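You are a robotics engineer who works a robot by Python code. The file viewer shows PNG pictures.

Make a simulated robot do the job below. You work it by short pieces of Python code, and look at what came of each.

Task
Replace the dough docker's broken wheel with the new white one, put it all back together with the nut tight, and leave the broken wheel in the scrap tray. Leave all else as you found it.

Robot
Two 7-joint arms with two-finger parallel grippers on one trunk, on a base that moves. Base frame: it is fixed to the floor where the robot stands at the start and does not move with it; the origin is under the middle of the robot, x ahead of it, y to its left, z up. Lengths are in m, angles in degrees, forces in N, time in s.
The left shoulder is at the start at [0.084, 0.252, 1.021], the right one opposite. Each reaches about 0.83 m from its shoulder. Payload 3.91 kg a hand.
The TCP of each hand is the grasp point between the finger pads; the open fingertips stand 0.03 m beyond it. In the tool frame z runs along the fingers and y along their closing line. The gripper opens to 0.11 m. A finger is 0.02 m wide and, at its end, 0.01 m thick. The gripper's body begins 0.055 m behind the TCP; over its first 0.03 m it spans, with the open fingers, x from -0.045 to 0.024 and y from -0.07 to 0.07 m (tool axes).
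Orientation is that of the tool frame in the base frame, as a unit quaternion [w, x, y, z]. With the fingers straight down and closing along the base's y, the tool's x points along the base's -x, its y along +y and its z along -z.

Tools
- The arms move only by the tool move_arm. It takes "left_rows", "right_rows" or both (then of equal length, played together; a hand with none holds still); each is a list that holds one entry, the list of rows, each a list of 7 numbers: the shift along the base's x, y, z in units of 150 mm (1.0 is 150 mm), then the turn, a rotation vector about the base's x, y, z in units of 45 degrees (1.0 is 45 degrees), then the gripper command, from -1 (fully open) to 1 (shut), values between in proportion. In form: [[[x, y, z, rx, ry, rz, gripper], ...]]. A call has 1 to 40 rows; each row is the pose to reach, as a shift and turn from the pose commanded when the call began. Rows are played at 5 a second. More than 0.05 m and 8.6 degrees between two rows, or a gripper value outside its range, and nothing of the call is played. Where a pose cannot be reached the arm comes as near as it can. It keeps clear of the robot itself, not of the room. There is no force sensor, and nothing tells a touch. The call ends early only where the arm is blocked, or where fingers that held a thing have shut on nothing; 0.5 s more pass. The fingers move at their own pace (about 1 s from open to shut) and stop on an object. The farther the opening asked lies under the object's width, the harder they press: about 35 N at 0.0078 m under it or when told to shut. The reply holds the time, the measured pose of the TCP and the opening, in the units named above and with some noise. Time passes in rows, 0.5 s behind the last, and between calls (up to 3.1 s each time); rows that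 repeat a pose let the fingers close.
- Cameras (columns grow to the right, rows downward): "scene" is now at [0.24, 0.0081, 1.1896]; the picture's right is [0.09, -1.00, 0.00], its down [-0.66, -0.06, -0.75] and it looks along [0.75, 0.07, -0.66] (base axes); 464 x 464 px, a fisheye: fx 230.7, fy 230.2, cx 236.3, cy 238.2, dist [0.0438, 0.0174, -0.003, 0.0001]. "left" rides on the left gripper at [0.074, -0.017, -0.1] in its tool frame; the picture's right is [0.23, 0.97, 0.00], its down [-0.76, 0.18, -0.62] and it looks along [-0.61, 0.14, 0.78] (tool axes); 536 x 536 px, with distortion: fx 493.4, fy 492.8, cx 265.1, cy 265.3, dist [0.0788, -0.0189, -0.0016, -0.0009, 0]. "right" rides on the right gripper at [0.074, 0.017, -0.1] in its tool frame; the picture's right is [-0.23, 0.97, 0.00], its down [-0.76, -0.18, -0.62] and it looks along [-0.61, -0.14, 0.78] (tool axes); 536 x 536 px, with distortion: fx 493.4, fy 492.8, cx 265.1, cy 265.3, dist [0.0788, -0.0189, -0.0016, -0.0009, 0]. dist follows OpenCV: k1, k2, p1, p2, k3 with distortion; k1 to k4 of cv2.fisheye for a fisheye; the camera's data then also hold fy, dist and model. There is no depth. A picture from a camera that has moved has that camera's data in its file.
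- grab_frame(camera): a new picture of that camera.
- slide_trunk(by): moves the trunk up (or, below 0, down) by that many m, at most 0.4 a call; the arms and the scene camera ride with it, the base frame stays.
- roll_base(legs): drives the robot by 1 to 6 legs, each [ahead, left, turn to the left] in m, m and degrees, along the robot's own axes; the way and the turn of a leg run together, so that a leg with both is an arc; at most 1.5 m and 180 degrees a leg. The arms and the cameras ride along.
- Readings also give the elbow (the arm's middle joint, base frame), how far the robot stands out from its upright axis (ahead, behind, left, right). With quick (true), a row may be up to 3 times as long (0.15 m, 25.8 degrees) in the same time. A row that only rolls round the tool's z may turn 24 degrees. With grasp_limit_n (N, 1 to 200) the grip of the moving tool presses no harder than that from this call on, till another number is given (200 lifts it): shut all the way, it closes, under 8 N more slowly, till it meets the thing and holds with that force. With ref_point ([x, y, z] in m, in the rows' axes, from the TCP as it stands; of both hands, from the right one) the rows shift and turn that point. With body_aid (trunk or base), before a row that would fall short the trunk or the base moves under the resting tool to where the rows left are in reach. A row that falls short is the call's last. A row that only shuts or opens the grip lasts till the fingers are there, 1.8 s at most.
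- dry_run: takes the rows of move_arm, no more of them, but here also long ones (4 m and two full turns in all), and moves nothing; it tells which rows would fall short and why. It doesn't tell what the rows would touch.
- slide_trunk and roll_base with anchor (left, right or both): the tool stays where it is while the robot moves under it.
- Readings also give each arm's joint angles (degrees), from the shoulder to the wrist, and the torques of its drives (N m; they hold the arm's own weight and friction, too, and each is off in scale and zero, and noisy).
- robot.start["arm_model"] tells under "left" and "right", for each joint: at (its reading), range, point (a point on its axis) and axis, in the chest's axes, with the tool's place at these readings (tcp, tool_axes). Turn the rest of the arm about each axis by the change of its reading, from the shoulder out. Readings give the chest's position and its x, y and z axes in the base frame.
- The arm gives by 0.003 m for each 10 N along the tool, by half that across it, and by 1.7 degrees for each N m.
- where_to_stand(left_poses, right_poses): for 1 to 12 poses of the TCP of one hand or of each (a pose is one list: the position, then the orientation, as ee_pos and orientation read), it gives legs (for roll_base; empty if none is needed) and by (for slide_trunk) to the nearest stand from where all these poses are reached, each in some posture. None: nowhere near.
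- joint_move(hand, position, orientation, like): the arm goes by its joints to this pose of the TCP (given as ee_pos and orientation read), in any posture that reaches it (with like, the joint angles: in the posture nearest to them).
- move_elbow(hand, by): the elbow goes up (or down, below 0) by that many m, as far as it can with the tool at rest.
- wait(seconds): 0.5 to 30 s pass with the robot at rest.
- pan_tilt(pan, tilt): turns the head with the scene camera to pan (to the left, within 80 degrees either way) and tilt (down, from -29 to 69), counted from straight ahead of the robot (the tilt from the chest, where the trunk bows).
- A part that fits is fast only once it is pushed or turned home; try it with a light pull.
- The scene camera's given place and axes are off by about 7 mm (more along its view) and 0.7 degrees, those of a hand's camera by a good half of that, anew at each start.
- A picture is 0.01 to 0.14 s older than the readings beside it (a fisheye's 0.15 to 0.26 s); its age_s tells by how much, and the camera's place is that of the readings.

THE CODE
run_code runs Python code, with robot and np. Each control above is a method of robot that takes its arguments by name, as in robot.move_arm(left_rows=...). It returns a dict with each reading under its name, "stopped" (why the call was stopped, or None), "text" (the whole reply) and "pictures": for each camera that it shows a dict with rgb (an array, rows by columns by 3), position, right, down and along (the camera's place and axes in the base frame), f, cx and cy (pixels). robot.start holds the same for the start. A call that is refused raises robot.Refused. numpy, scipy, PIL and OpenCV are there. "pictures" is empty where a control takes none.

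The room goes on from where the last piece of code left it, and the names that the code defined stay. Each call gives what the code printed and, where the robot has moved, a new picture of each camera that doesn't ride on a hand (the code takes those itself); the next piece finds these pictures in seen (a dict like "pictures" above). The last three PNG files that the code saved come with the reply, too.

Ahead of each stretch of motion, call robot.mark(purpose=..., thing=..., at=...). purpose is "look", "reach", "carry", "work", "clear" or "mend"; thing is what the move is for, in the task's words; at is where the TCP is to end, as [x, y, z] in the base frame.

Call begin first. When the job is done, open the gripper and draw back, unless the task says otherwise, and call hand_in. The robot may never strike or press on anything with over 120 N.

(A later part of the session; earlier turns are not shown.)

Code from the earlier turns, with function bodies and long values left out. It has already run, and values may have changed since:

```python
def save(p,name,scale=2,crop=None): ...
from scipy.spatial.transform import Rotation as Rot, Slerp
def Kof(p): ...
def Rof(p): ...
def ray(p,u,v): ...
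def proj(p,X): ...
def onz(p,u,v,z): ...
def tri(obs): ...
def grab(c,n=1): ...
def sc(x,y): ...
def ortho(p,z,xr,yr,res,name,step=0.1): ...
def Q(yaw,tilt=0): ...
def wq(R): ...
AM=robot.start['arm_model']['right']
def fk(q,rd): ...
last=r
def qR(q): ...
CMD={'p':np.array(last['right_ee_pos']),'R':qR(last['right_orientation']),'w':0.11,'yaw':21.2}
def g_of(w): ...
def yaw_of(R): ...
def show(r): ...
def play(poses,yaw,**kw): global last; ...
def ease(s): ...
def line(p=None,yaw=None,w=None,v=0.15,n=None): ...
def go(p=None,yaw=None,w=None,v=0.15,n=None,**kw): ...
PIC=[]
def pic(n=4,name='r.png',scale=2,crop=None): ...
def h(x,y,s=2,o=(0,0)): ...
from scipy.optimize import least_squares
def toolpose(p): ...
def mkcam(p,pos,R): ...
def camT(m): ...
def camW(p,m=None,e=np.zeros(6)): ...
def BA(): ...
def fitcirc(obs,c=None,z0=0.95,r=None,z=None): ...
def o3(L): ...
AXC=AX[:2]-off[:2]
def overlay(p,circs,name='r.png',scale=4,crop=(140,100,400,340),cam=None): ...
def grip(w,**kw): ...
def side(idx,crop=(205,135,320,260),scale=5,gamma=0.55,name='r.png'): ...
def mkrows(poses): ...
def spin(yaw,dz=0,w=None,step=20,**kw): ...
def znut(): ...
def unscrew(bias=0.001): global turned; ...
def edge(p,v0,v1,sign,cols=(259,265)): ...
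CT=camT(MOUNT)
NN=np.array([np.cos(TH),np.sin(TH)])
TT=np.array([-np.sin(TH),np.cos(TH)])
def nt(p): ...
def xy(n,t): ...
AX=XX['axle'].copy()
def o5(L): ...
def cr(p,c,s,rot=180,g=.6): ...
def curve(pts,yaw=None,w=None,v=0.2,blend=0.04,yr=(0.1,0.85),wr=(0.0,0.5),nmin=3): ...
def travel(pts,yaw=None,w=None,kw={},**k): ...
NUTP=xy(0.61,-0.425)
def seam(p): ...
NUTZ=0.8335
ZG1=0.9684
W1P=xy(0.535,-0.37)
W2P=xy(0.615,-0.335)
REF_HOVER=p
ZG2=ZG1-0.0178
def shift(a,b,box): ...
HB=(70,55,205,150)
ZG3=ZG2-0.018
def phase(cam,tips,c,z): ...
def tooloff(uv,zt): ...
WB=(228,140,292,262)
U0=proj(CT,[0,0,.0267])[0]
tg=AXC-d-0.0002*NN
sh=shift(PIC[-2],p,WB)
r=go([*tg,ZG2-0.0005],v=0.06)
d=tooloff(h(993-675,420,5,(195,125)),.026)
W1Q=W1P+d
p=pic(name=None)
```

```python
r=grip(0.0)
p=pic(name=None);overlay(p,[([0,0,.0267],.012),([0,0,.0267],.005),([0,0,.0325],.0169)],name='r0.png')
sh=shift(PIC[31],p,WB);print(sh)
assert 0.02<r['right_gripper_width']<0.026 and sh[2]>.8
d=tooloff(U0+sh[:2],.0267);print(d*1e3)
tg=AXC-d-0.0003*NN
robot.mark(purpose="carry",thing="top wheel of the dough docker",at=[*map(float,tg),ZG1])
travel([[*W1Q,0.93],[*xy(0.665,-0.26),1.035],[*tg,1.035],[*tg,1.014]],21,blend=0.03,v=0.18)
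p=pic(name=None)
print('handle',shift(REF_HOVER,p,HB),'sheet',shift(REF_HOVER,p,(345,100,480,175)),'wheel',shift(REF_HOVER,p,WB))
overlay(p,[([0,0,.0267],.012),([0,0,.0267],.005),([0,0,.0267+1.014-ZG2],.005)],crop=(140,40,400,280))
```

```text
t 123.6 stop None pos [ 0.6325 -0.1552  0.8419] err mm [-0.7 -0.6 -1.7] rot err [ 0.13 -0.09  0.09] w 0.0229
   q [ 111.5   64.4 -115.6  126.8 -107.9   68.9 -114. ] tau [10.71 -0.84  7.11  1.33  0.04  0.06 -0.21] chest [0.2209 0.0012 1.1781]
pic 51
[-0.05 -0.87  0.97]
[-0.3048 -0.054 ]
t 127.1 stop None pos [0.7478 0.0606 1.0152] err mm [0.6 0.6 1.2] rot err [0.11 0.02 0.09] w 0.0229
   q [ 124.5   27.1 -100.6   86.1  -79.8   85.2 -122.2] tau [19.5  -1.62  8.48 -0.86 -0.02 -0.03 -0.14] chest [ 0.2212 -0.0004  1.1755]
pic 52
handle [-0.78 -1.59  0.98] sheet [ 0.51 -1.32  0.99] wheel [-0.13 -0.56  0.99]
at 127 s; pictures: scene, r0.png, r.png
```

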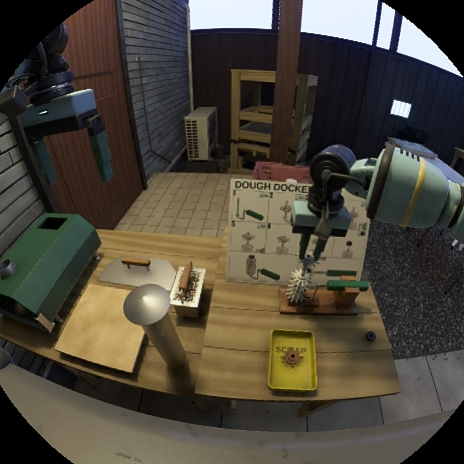

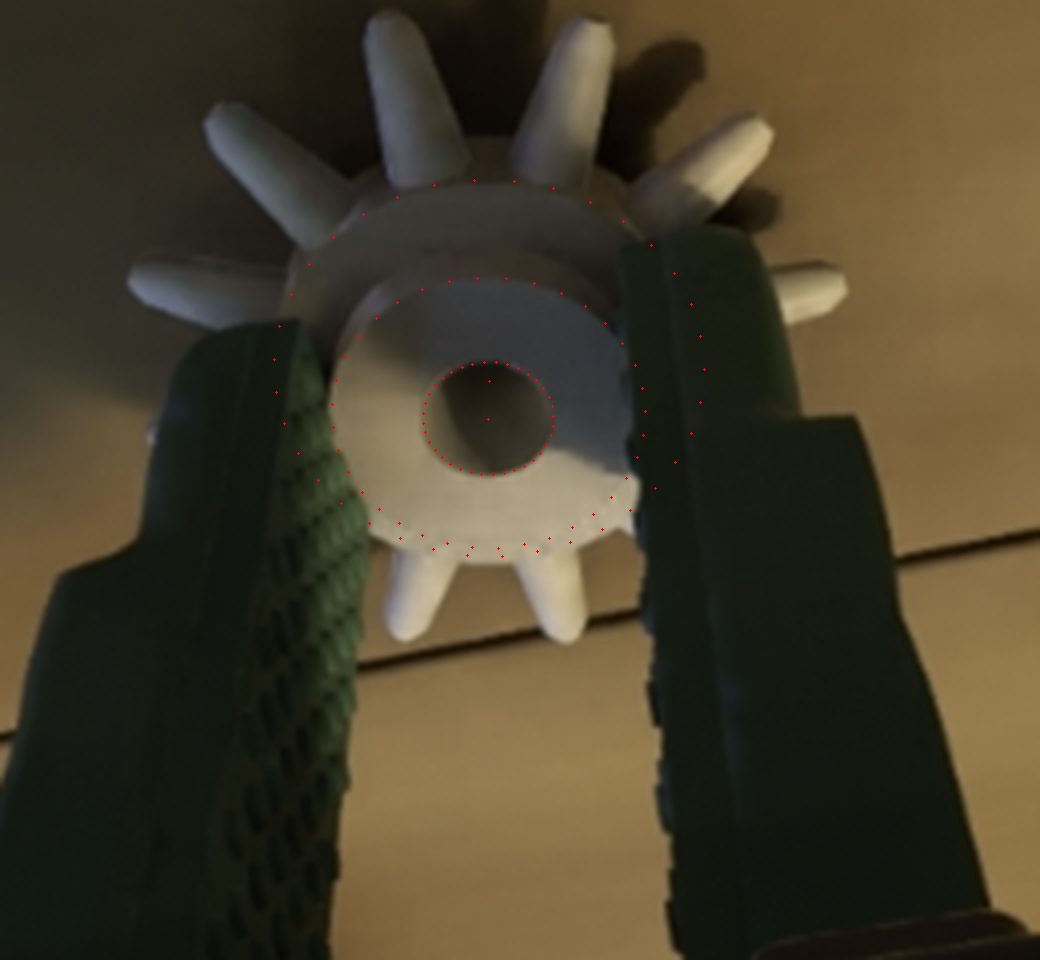

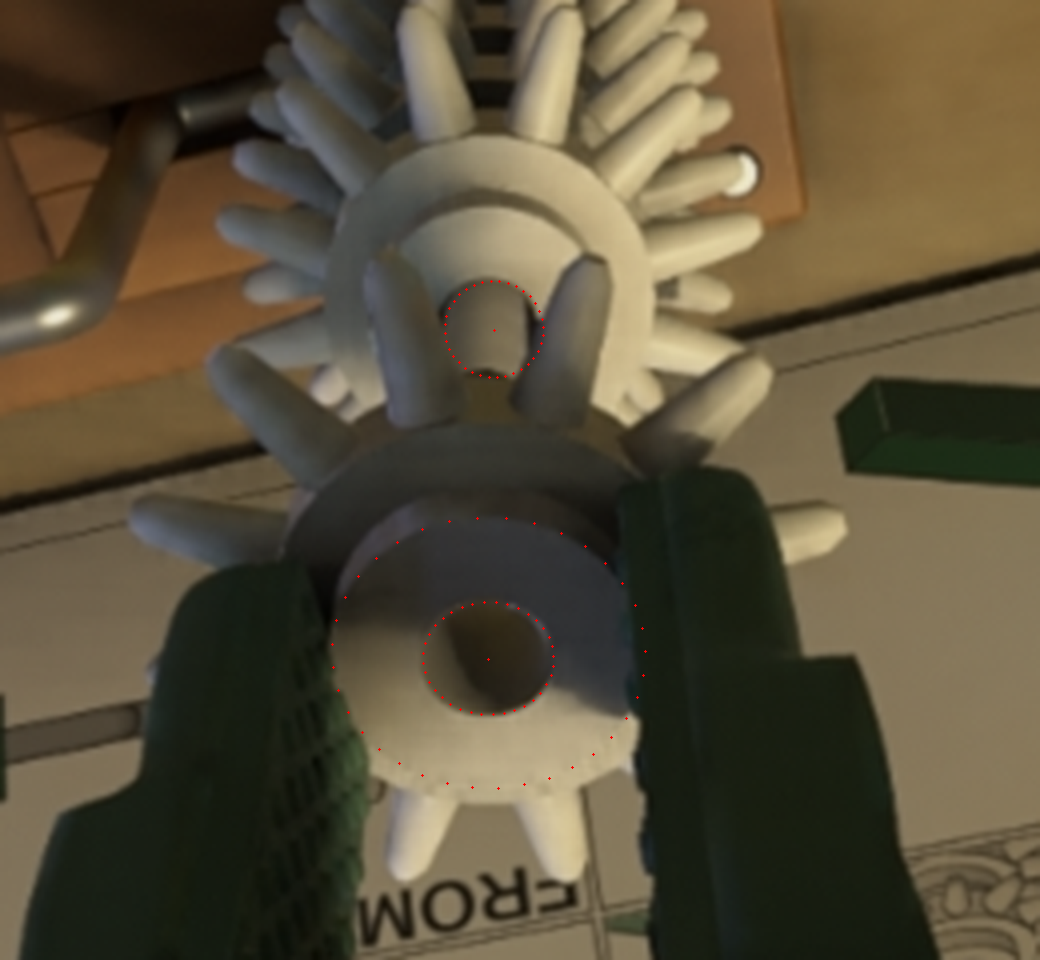

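```python
tg=tg-0.0005*TT-0.0002*NN
r=go([*tg,0.996],v=0.025)
p=pic(name=None);sh=shift(PIC[-2],p,WB);print('wheel',sh)
assert not r['stopped'] and r['right_ee_pos'][2]<0.9985 and np.abs(sh[:2]).max()<1.5
r=go([*tg,ZG1-0.0005],v=0.05)
assert not r['stopped'] and r['right_ee_pos'][2]<ZG1+0.0025
robot.mark(purpose="clear",thing="top wheel of the dough docker",at=[*map(float,tg),ZG1])
grip(0.044)
p=pic(name='r1.png')
robot.mark(purpose="reach",thing="nut of the dough docker",at=[*map(float,NUTP),NUTZ])
travel([[*tg,1.015],[*xy(0.65,-0.31),1.015],[*NUTP,0.93],[*NUTP,NUTZ]],21,blend=0.025)
p=pic(name=None)
overlay(p,[([0,0,.0208],.0145),([0,0,.0208],.0042)])
```

```text
t 128.6 stop None pos [0.7462 0.0595 0.9965] err mm [-1.   0.   0.5] rot err [ 0.02 -0.11  0.09] w 0.0229
   q [ 123.    27.3 -101.2   86.6  -81.1   83.7 -121.9] tau [19.14 -0.93  8.68 -1.08  0.02 -0.01 -0.19] chest [ 0.2212 -0.0003  1.1755]
pic 53
wheel [ 0.05 -0.01  0.98]
t 129.9 stop None pos [0.7472 0.0599 0.9675] err mm [ 0.   0.4 -0.4] rot err [0.   0.   0.09] w 0.0229
   q [ 120.4   27.1 -102.2   86.6  -83.3   81.4 -121.5] tau [19.41 -1.34  8.36 -0.85  0.04  0.02 -0.13] chest [ 0.2212 -0.0003  1.1756]
t 130.7 stop None pos [0.7471 0.06   0.9674] err mm [-0.1  0.5 -0.5] rot err [ 0.02 -0.11  0.09] w 0.044
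   q [ 120.4   27.1 -102.2   86.7  -83.3   81.4 -121.5] tau [19.37 -1.09  8.81 -0.95  0.03  0.05 -0.16] chest [ 0.2212 -0.0003  1.1755]
pic 54
t 134.3 stop None pos [ 0.7214 -0.1773  0.8341] err mm [-0.4  0.9  0.6] rot err [ 0.02 -0.11  0.09] w 0.044
   q [ 111.    62.9 -113.5  108.9  -99.9   66.3 -131.5] tau [13.23 -0.22  7.75  0.95 -0.04  0.09 -0.15] chest [ 0.2211 -0.      1.1794]
pic 55
at 134 s; pictures: scene, r1.png, r.png
```

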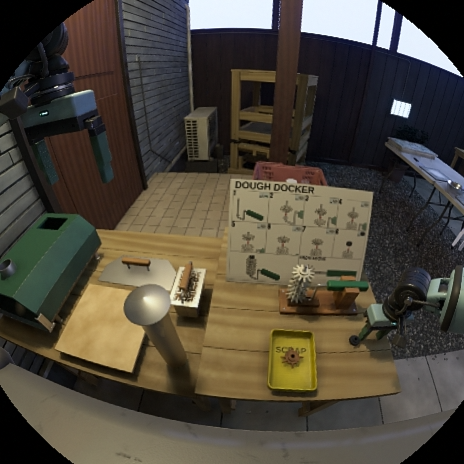

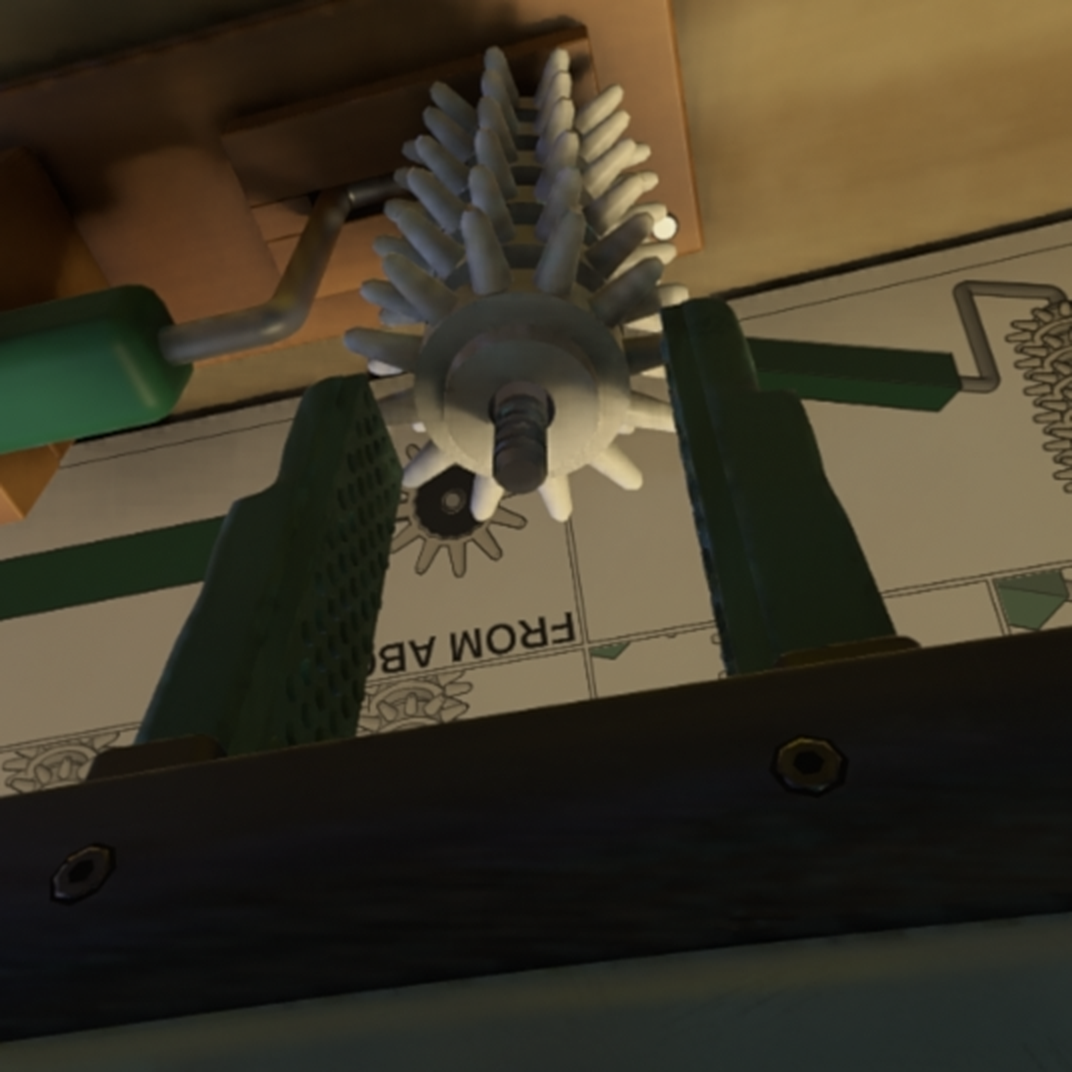

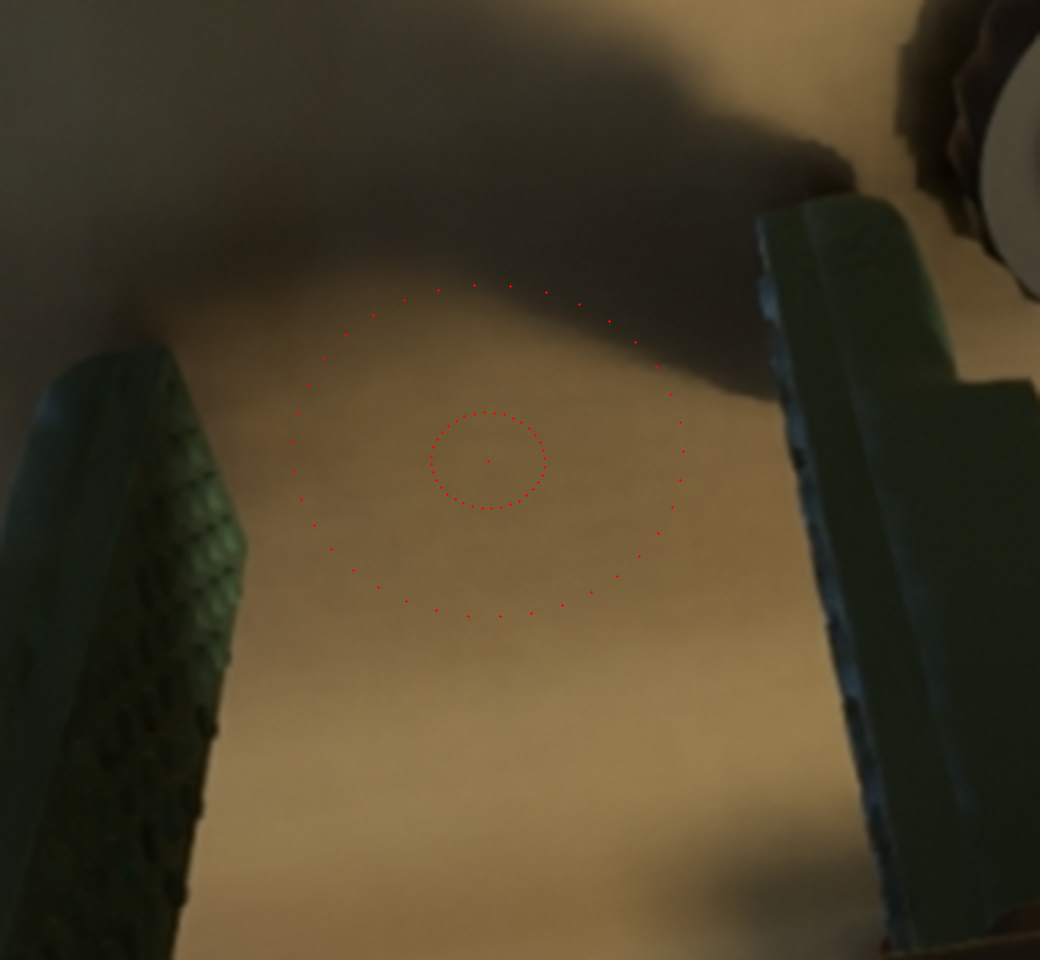

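```python
def gam(p,g=.6):
    q=dict(p);q['rgb']=(255*(p['rgb']/255.)**g).astype(np.uint8);return q
p55=grab('right',10)
save(gam(p55),'r0.png',2)
side([31,32,45,46],crop=(0,150,120,330),scale=3,name='r1.png')
side([26,27,50,51],crop=(100,290,260,400),scale=2,name='r2.png')
```

```text
at 134 s; pictures: r0.png, r1.png, r2.png
```

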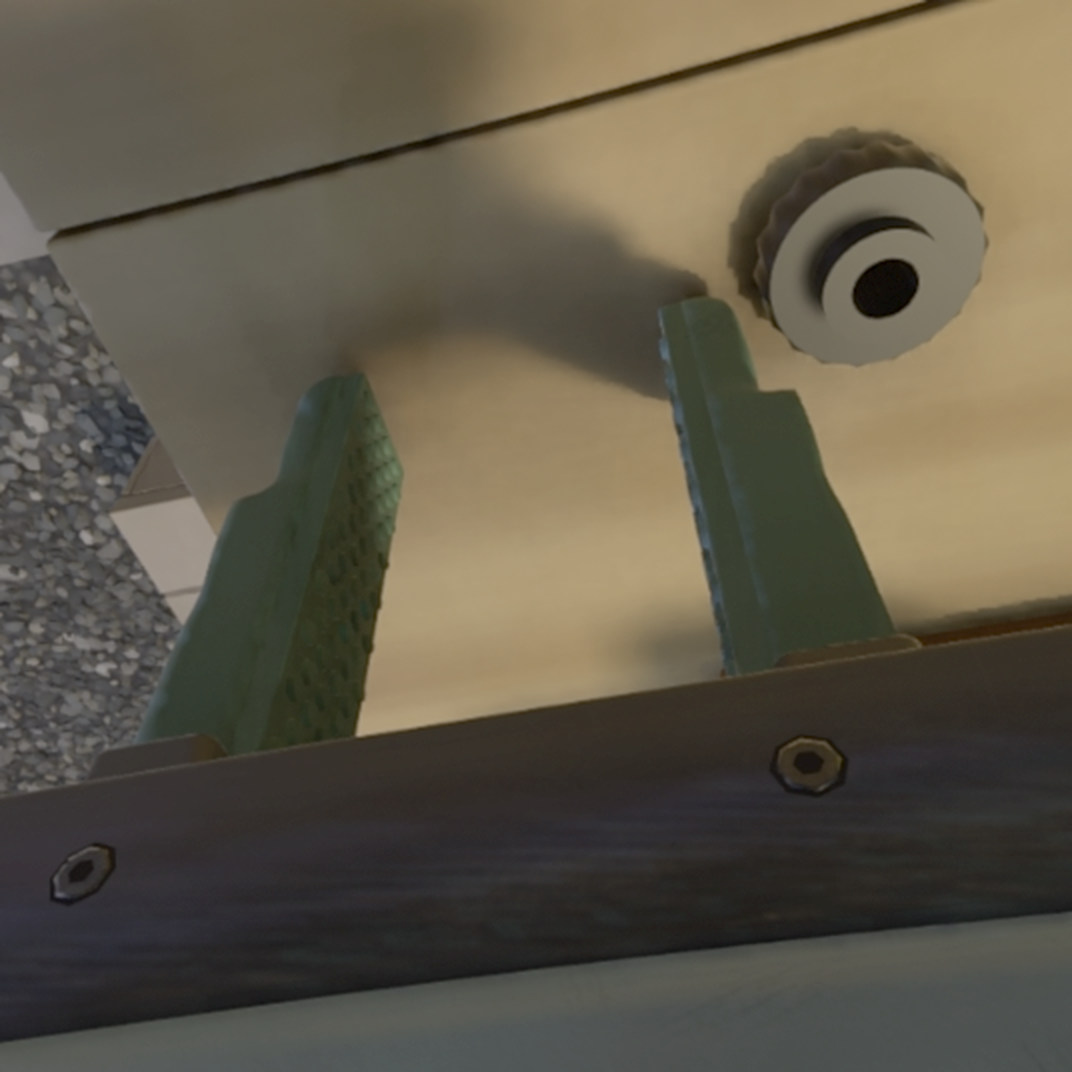

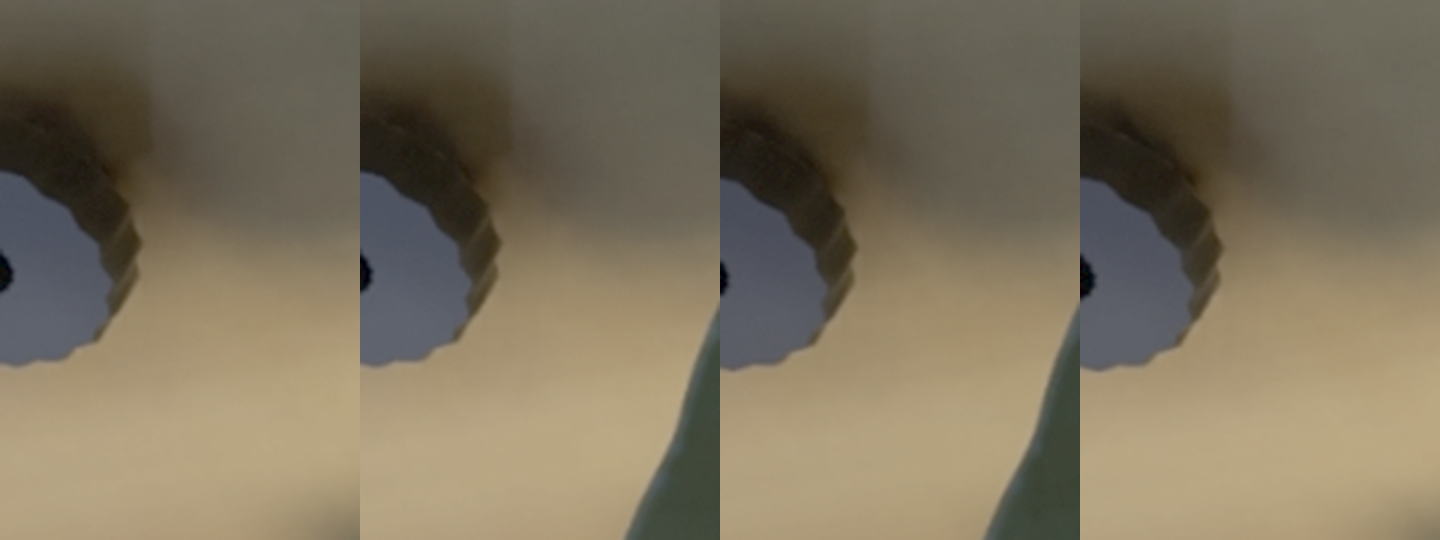

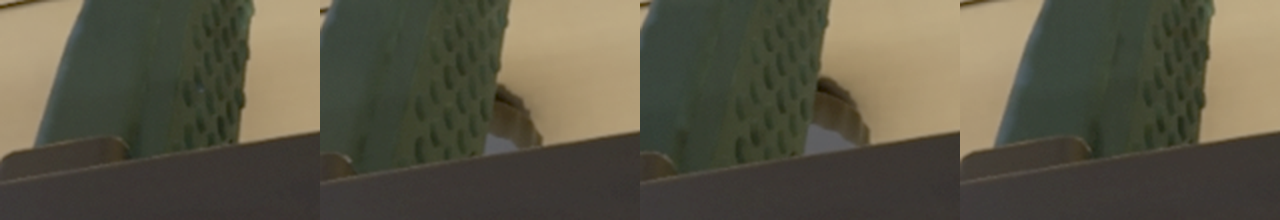

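```python
cw=camW(p55);TZ=0.799
face=[(769,283),(785,227),(830,184),(895,167),(950,181),(981,222),(977,275),(940,330),(860,364),(800,345)]
col=[(822,292),(840,250),(893,228),(935,240),(836,327)]
for z in (.0095,):print('face',fitcirc([(cw,*h(*u)) for u in face],z=0.798+z))
c=fitcirc([(cw,*h(*u)) for u in face],z=0.8075)[0]
o,d=ray(cw,*h(885.5,288.5));s=(c-o[:2])@d[:2]/(d[:2]@d[:2]);print('collar top',o+s*d)
ft=fitcirc([(CT,*h(*u)) for u in face],z=NUTZ-0.808);print(ft)
N0=CMD['p'][:2]+CMD['R'].apply([*ft[0],0])[:2];print('cmd frame',N0,c+(AXC-AX[:2]),nt(N0))
N3=np.r_[NN,0];T3=np.r_[TT,0];Z3=np.array([0,0,1.])
def RL(phi): return Rot.from_rotvec(N3*np.radians(phi))*Q(-69)
def tcp_for(X,ref,R): return np.array(X)-R.apply(ref)
REF1=np.array([-.0096,0,.030])+RL(55).inv().apply(.0035*Z3);print('REF1',REF1)
def seq(keys,w):
    """keys: (rows, point, ref in tool, R); straight in the point, even in the turn"""
    out=[];_,X0,r0,R0=keys[0]
    for n,X,rf,R in keys[1:]:
        sl=Slerp([0,1],Rot.concatenate([R0,R]))
        vel=np.ones(n);vel[0]=vel[-1]=.5;sa=np.minimum(np.cumsum(vel)/vel.sum(),1)
        for a in sa:
            Ri=sl(a);out.append((tcp_for(np.array(X0)*(1-a)+np.array(X)*a,np.array(r0)*(1-a)+np.array(rf)*a,Ri),Ri,w))
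        X0,r0,R0=X,rf,R
    return out
def here(ref): return (0,CMD['p']+CMD['R'].apply(ref),ref,CMD['R'])
k0=here(REF1);G1=np.r_[N0,TZ+.005]
A=seq([k0,(4,k0[1]+.04*Z3,REF1,CMD['R']),(15,G1+.035*Z3,REF1,RL(55))],0.044)
N1=xy(0.535,-0.385)
B=seq([(0,G1+.035*Z3,REF1,RL(55)),(2,G1,REF1,RL(55)),(7,np.r_[N1,TZ+.0143],REF1,RL(-35)),(7,np.r_[N1,TZ+.0143],REF1,RL(55))],0.044)
print(robot.dry_run(right_rows=[mkrows(A+B)])['text'])
def ik(p,R,q0,rd):
    def res(q):
        pp,RR,_=fk(q,rd);return np.r_[(pp-p)*1e3,Rot.from_matrix(RR@R.as_matrix().T).as_rotvec(degrees=True)*3,(q-q0)*.02]
    lo,hi=np.array(AM['range']).T
    return least_squares(res,np.clip(q0,lo+.1,hi-.1),bounds=(lo,hi)).x
q=np.array(last['right_joint angles'])
for i,(p_,R_,_) in enumerate(A+B):
    q=ik(p_,R_,q,last)
    if i%4==0 or i in(20,27): pts=fk(q,last)[2];print(i,q.round(0),'elbow',nt(pts[3]).round(2),pts[3][2].round(2),'wrist',nt(pts[5]).round(2),pts[5][2].round(2))
```

```text
face (array([ 0.6922, -0.1316]), 0.8075, np.float64(0.0142), 'rms mm 0.27')
collar top [ 0.6921 -0.1315  0.8132]
(array([0.0107, 0.0518]), 0.0255, np.float64(0.0141), 'rms mm 0.26')
cmd frame [ 0.6932 -0.1337] [ 0.6928 -0.1328] [ 0.5993 -0.3732]
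REF1 [-0.0067  0.      0.028 ]
every row is in reach
0 [ 112.   63. -113.  109.  -99.   67. -132.] elbow [ 0.4  -0.62] 1.15 wrist [ 0.61 -0.43] 1.03
4 [ 115.   65. -111.  110.  -94.   71. -131.] elbow [ 0.39 -0.62] 1.17 wrist [ 0.62 -0.43] 1.06
8 [ 111.   64. -108.  101.  -74.   70. -123.] elbow [ 0.4  -0.62] 1.16 wrist [ 0.64 -0.47] 1.05
12 [ 106.   66. -106.   95.  -56.   66. -114.] elbow [ 0.38 -0.62] 1.14 wrist [ 0.64 -0.51] 1.02
16 [  99.   70. -105.   94.  -39.   57. -106.] elbow [ 0.36 -0.63] 1.13 wrist [ 0.62 -0.54] 0.98
20 [  92.   69. -105.   91.  -30.   52. -109.] elbow [ 0.36 -0.63] 1.11 wrist [ 0.6  -0.55] 0.93
24 [ 114.   62. -118.  121. -104.   64.  -29.] elbow [ 0.4  -0.61] 1.16 wrist [ 0.56 -0.38] 1.03
27 [ 113.   38. -125.  121. -112.   95.   -1.] elbow [ 0.5  -0.52] 1.15 wrist [ 0.53 -0.25] 0.99
28 [ 114.   44. -124.  124. -112.   90.   -4.] elbow [ 0.48 -0.54] 1.16 wrist [ 0.53 -0.28] 1.0
32 [ 108.   79. -116.  116.  -72.   45.  -70.] elbow [ 0.31 -0.65] 1.15 wrist [ 0.53 -0.5 ] 1.0
at 134 s; pictures: scene
```

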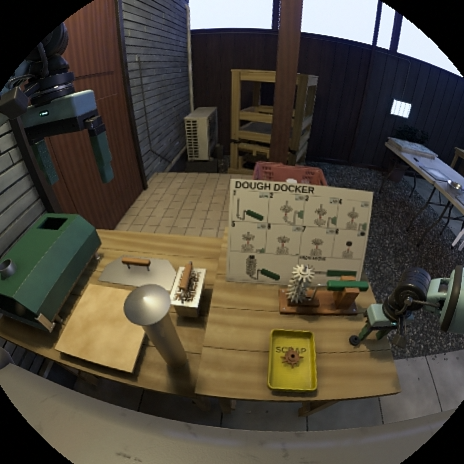

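```python
N0=np.array([0.6931,-0.1333]);G1=np.r_[N0,TZ+.005]
A=seq([k0,(4,k0[1]+.04*Z3,REF1,CMD['R']),(15,G1+.025*Z3,REF1,RL(55))],0.052)
A=[(p_,R_,0.044 if i<5 else w_) for i,(p_,R_,w_) in enumerate(A)]
robot.mark(purpose="mend",thing="nut of the dough docker",at=[*map(float,tcp_for(G1,REF1,RL(55)))])
play(A,-69)
p=pic(name=None)
def camC():
    Rm=CMD['R'].as_matrix();return mkcam(CT,CMD['p']+Rm@CT['position'],Rm@Rof(CT))
overlay(gam(p),[([*N0,TZ],.0145),([*N0,TZ+.0095],.0142),([*N0,TZ+.015],.0042)],cam=camC(),crop=(0,0,536,536),scale=2)
```

```text
t 138.6 stop None pos [ 0.6996 -0.151   0.8512] err mm [-0.3  0.1  0.6] rot err [-0.07  0.23 -0.3 ] w 0.0522
   q [  95.5   71.3 -104.4   94.1  -31.8   52.8 -104.3] tau [10.95  2.64  7.88  0.71  0.76  0.33 -0.16] chest [0.222  0.0003 1.1772]
pic 56
at 139 s; pictures: scene, r.png
```

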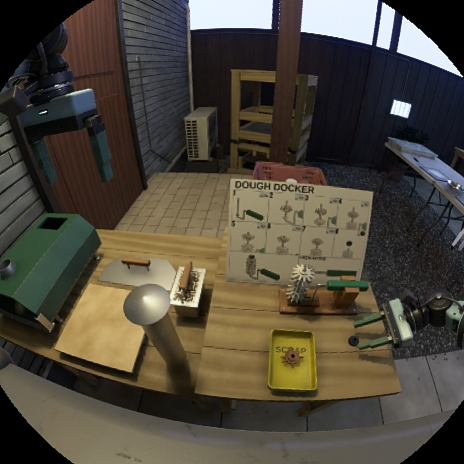

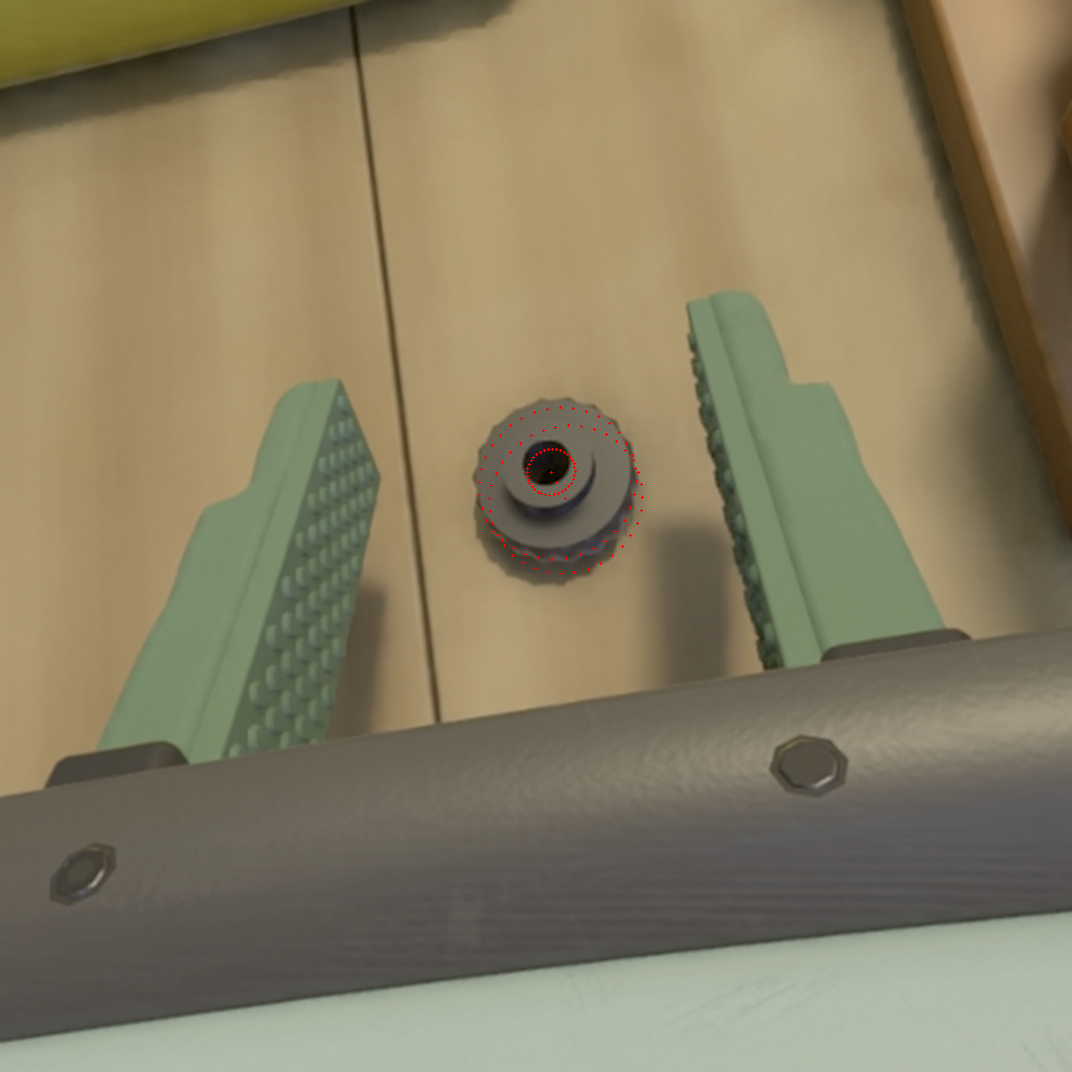

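```python
N0=onz(camC(),*h(546,463),TZ+.015)[:2];print(N0);G1=np.r_[N0,TZ+.005]
play(seq([here(REF1),(5,G1+0.0005*T3,REF1,RL(55))],0.052),-69)
p=pic(name=None)
overlay(gam(p),[([*N0,TZ],.0145),([*N0,TZ+.0095],.0142),([*N0,TZ+.015],.0042)],cam=camC(),crop=(120,120,400,360),scale=4)
```

```text
[ 0.6919 -0.1319]
t 139.8 stop None pos [ 0.6986 -0.1483  0.8257] err mm [0.  0.9 0.1] rot err [-0.07  0.23 -0.3 ] w 0.0522
   q [  92.    69.1 -104.1   91.5  -30.6   51.6 -107.6] tau [11.66  3.57  7.76  1.12  0.56  0.17 -0.2 ] chest [0.222  0.0003 1.1772]
pic 57
at 140 s; pictures: scene, r.png
```

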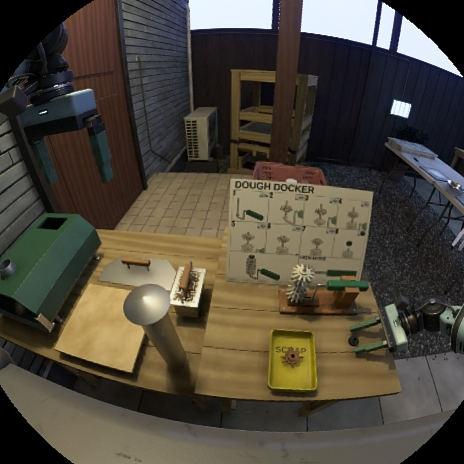

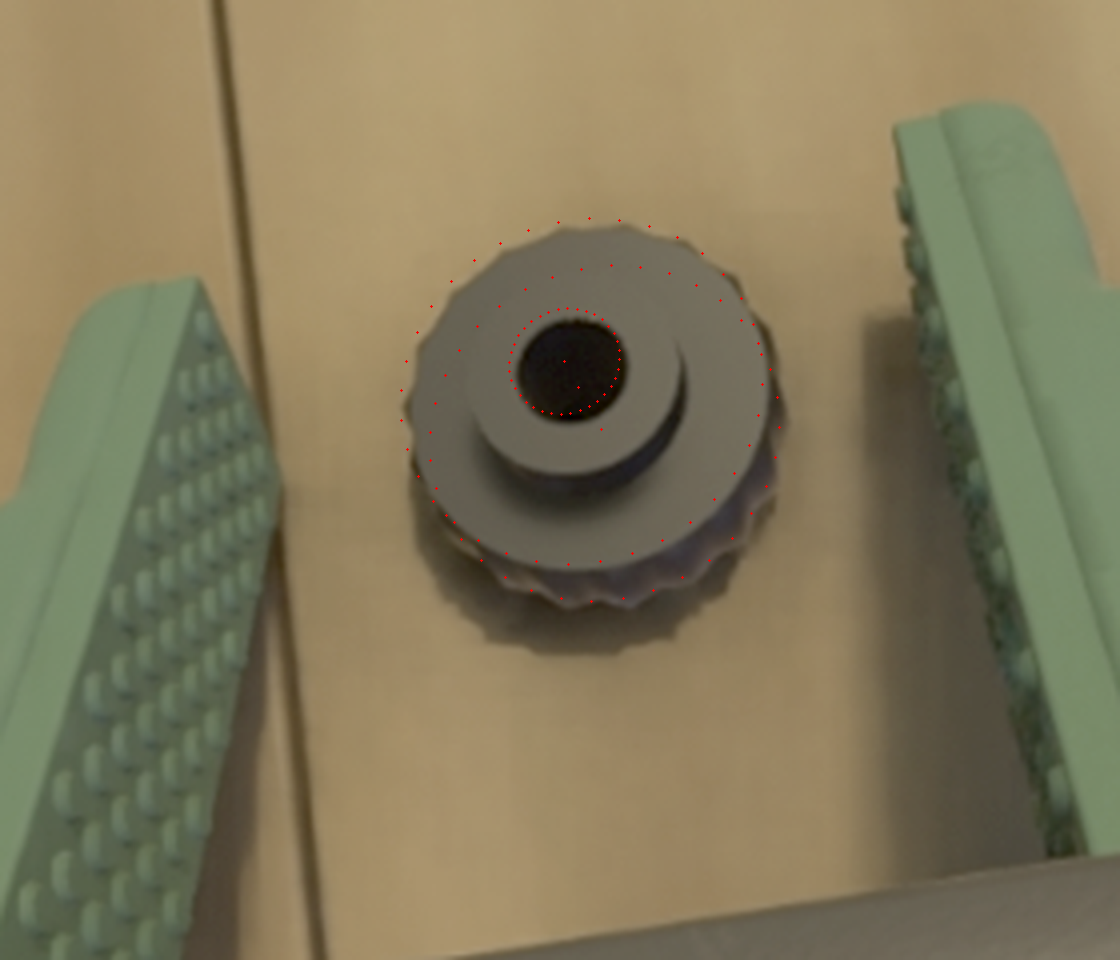

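```python
r=grip(0.0,grasp_limit_n=25)
p=pic(name=None)
assert 0.025<r['right_gripper_width']<0.031
Nc=onz(camC(),*h(572,370,4,(120,120)),TZ+.015);Nc[2]=TZ+.005
REF1b=CMD['R'].inv().apply(Nc-CMD['p']);REF1b[1]=0;print(REF1b)
k=here(REF1b)
N1=xy(0.535,-0.385)
robot.mark(purpose="mend",thing="nut of the dough docker",at=[*map(float,tcp_for(np.r_[N1,TZ+.0143],REF1b,RL(-35)))])
play(seq([k,(3,k[1]+.02*Z3-.005*N3,REF1b,RL(55))],0),-69)
p=pic(name=None)
side([len(PIC)-2,len(PIC)-1],crop=(180,140,340,300),scale=4)
```

```text
t 141.4 stop None pos [ 0.6992 -0.1495  0.8256] err mm [ 0.6 -0.3  0. ] rot err [-0.08  0.3  -0.08] w 0.0279
   q [  91.9   69.2 -104.    91.5  -30.6   51.7 -107.7] tau [11.53  3.42  7.55  0.95  0.67  0.32 -0.17] chest [0.2221 0.0003 1.1772]
pic 58
[-0.0075  0.      0.0269]
t 142.4 stop None pos [ 0.6936 -0.1506  0.8468] err mm [-0.3  0.4  1.2] rot err [-0.06  0.16 -0.15] w 0.0279
   q [  93.9   71.8 -103.5   95.2  -32.4   51.9 -104.4] tau [10.91  2.9   7.94  1.14  0.74  0.25 -0.2 ] chest [0.2221 0.0003 1.1772]
pic 59
at 142 s; pictures: scene, r.png
```

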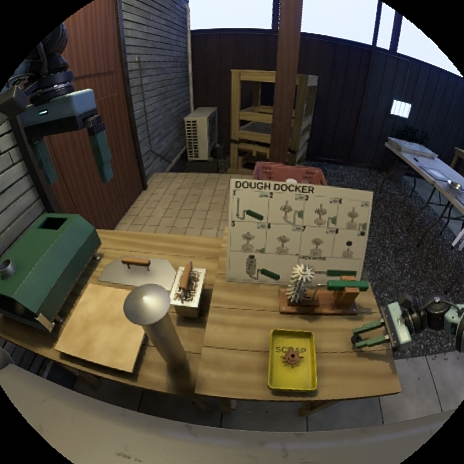

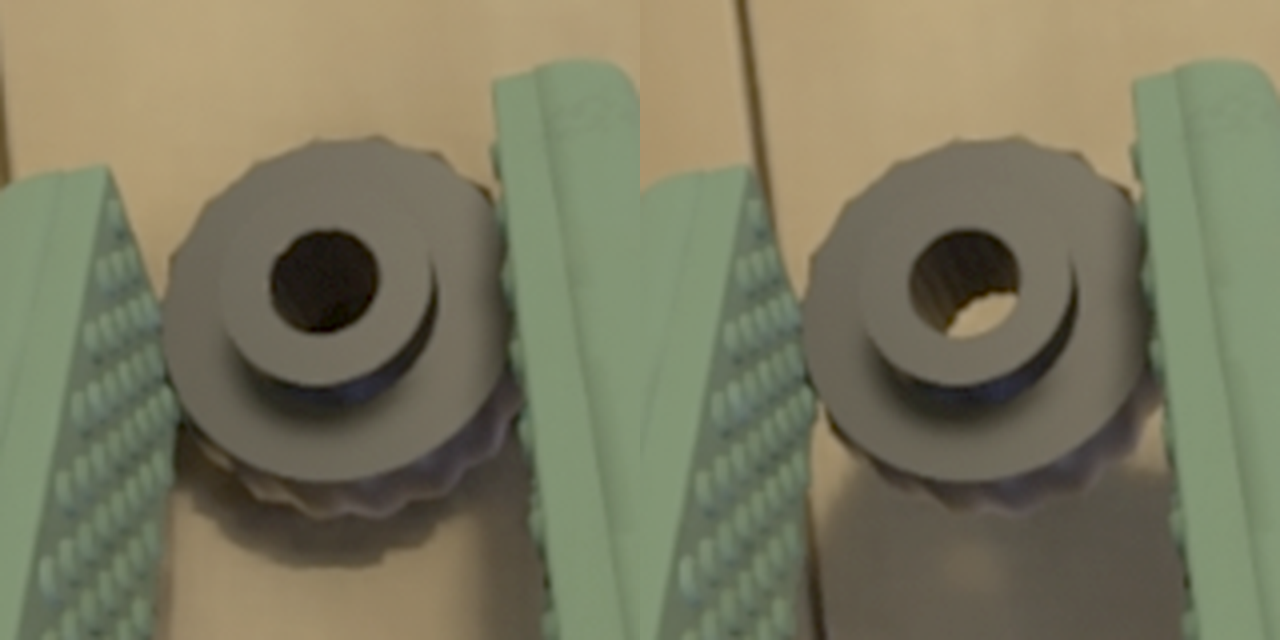

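```python
A=seq([here(REF1b),(14,np.r_[N1,TZ+.030],REF1b,RL(-35))],0)
print(robot.dry_run(right_rows=[mkrows(A)])['text'])
play(A,-69)
p=pic(name=None);save(gam(p),'r.png',2)
s=grab('scene',5);save(gam(s,.7),'s.png',6,(250,270,420,420))
```

```text
every row is in reach
t 145.6 stop None pos [ 0.6298 -0.1485  0.846 ] err mm [ 0.1 -0.9 -0.7] rot err [-0.03 -0.22 -0.25] w 0.028
   q [ 116.6   37.2 -127.4  122.7 -108.7   94.4    0.3] tau [13.86 -1.22  6.47  1.07  0.04  0.61 -0.22] chest [0.2213 0.0009 1.1769]
pic 60
at 146 s; pictures: scene, r.png, s.png
```

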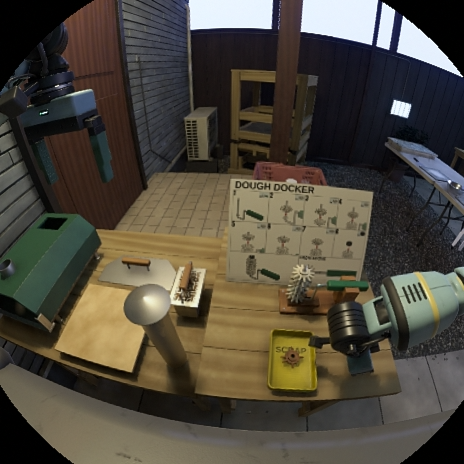

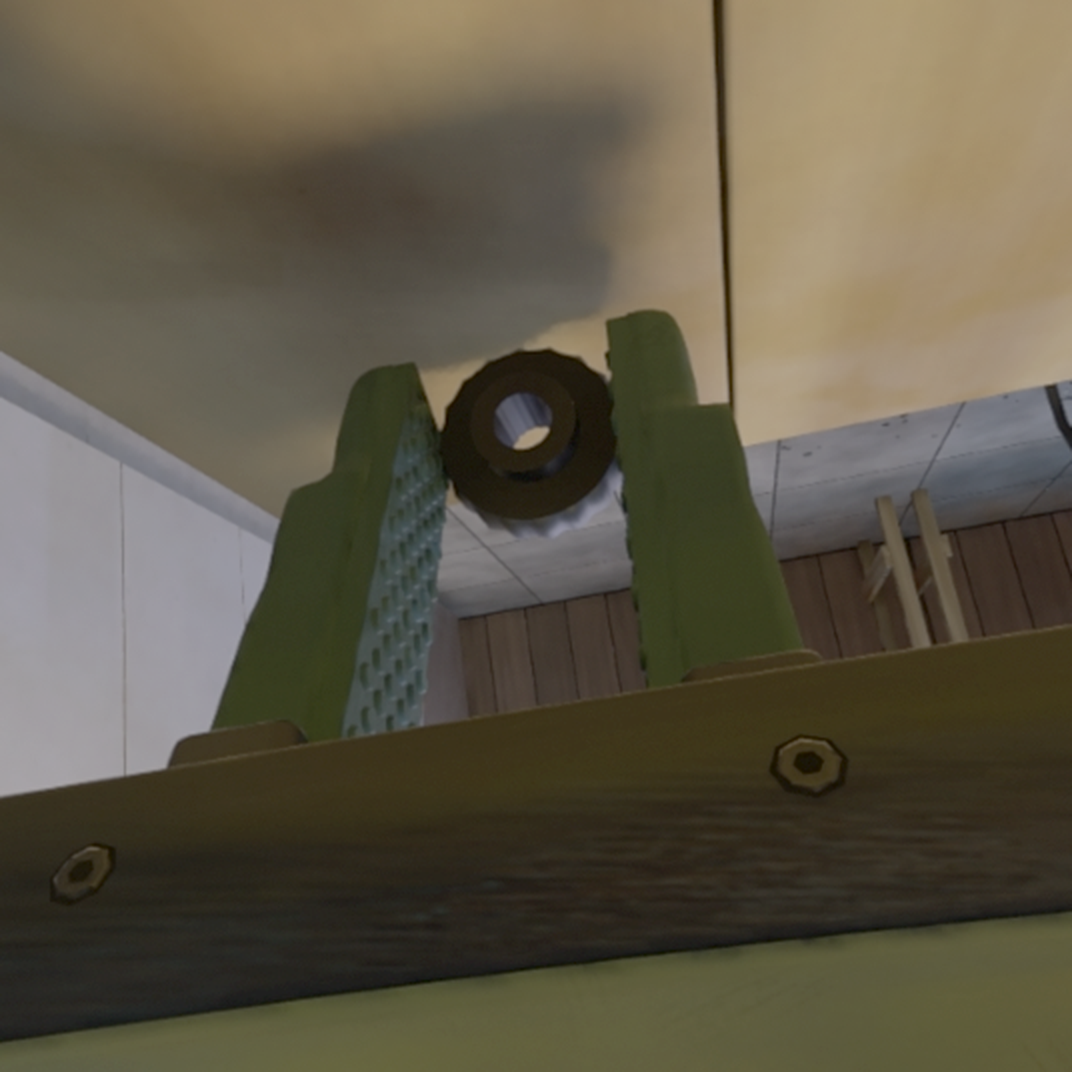

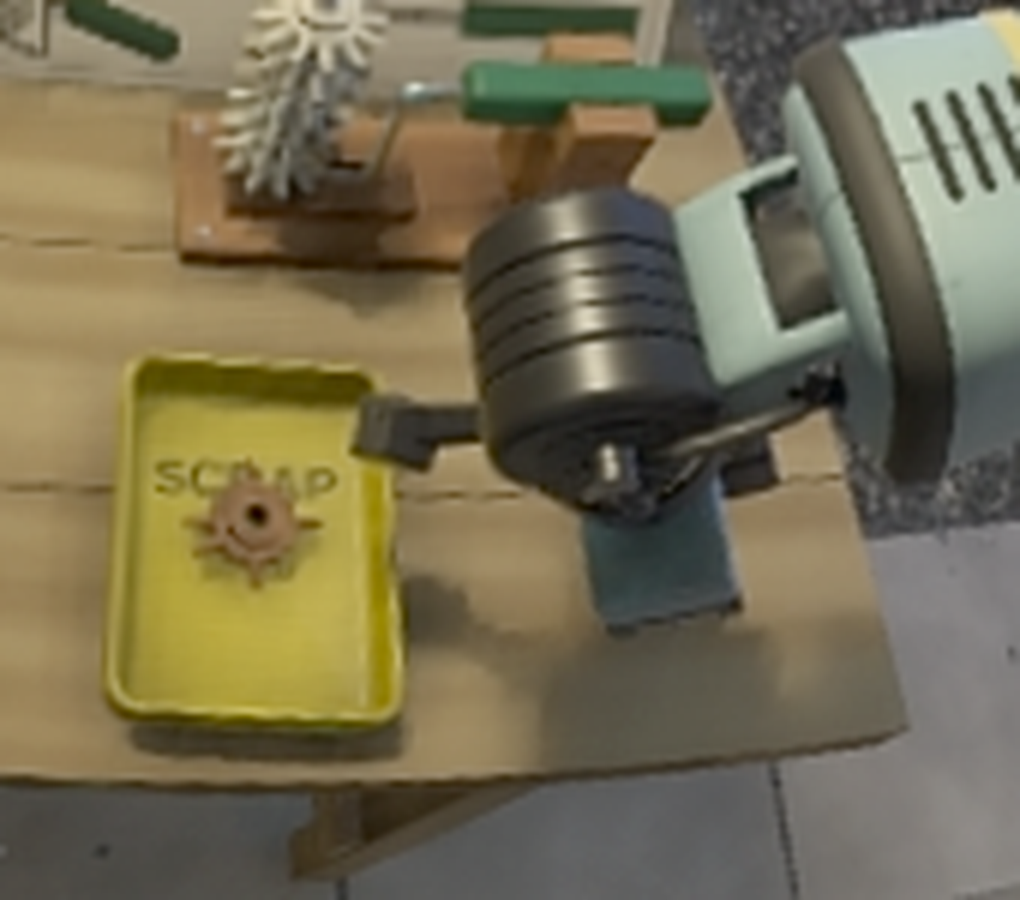

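```python
play(seq([here(REF1b),(5,np.r_[N1,TZ+.0140],REF1b,RL(-35))],0),-69)
p=pic(name=None);side([len(PIC)-2,len(PIC)-1],crop=(160,120,360,300),scale=4)
```

```text
t 146.9 stop None pos [ 0.6295 -0.1481  0.8313] err mm [-0.2 -0.5  0.6] rot err [-0.03 -0.22 -0.25] w 0.028
   q [ 114.7   36.5 -127.9  121.1 -110.3   93.4    0.5] tau [12.63 -1.48  5.85  1.23 -0.13  0.15 -0.14] chest [0.2209 0.0008 1.177 ]
pic 61
at 147 s; pictures: scene, r.png
```

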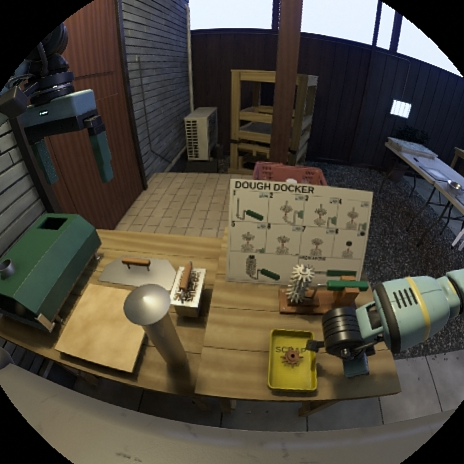

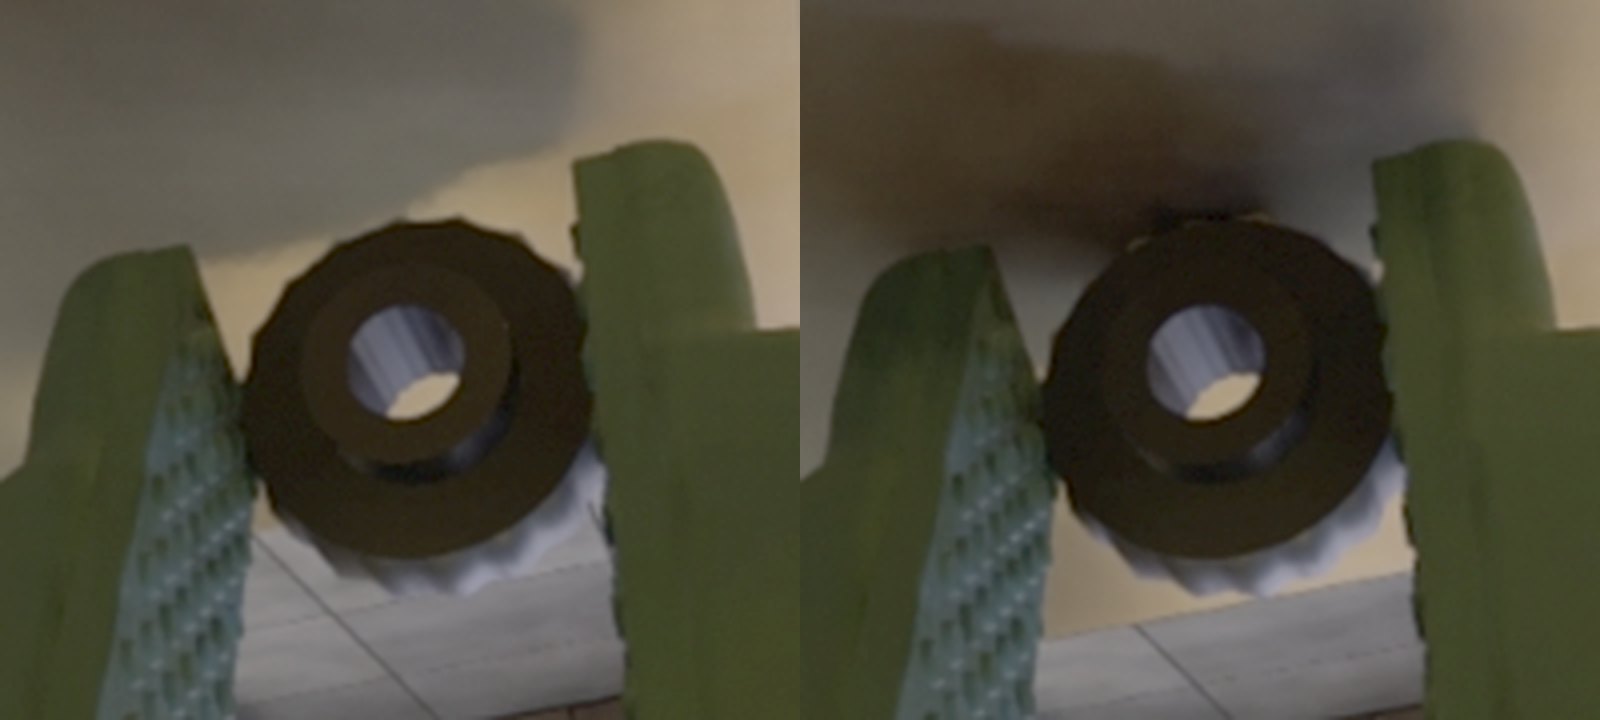

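```python
play([(CMD['p']+.0005*Z3,CMD['R'],0.0),(CMD['p']+.0005*Z3,CMD['R'],0.033)],-69,grasp_limit_n=4)
p=pic(name=None);side([len(PIC)-2,len(PIC)-1],crop=(160,120,360,300),scale=4)
```

```text
t 148.1 stop None pos [ 0.6294 -0.1474  0.8312] err mm [-0.3  0.2  0. ] rot err [ 0.14 -0.03 -0.32] w 0.0331
   q [ 114.6   36.7 -127.9  121.2 -110.4   93.1    0.4] tau [14.08 -1.52  6.07  1.22  0.06  0.62 -0.19] chest [0.2212 0.0008 1.1769]
pic 62
at 148 s; pictures: scene, r.png
```

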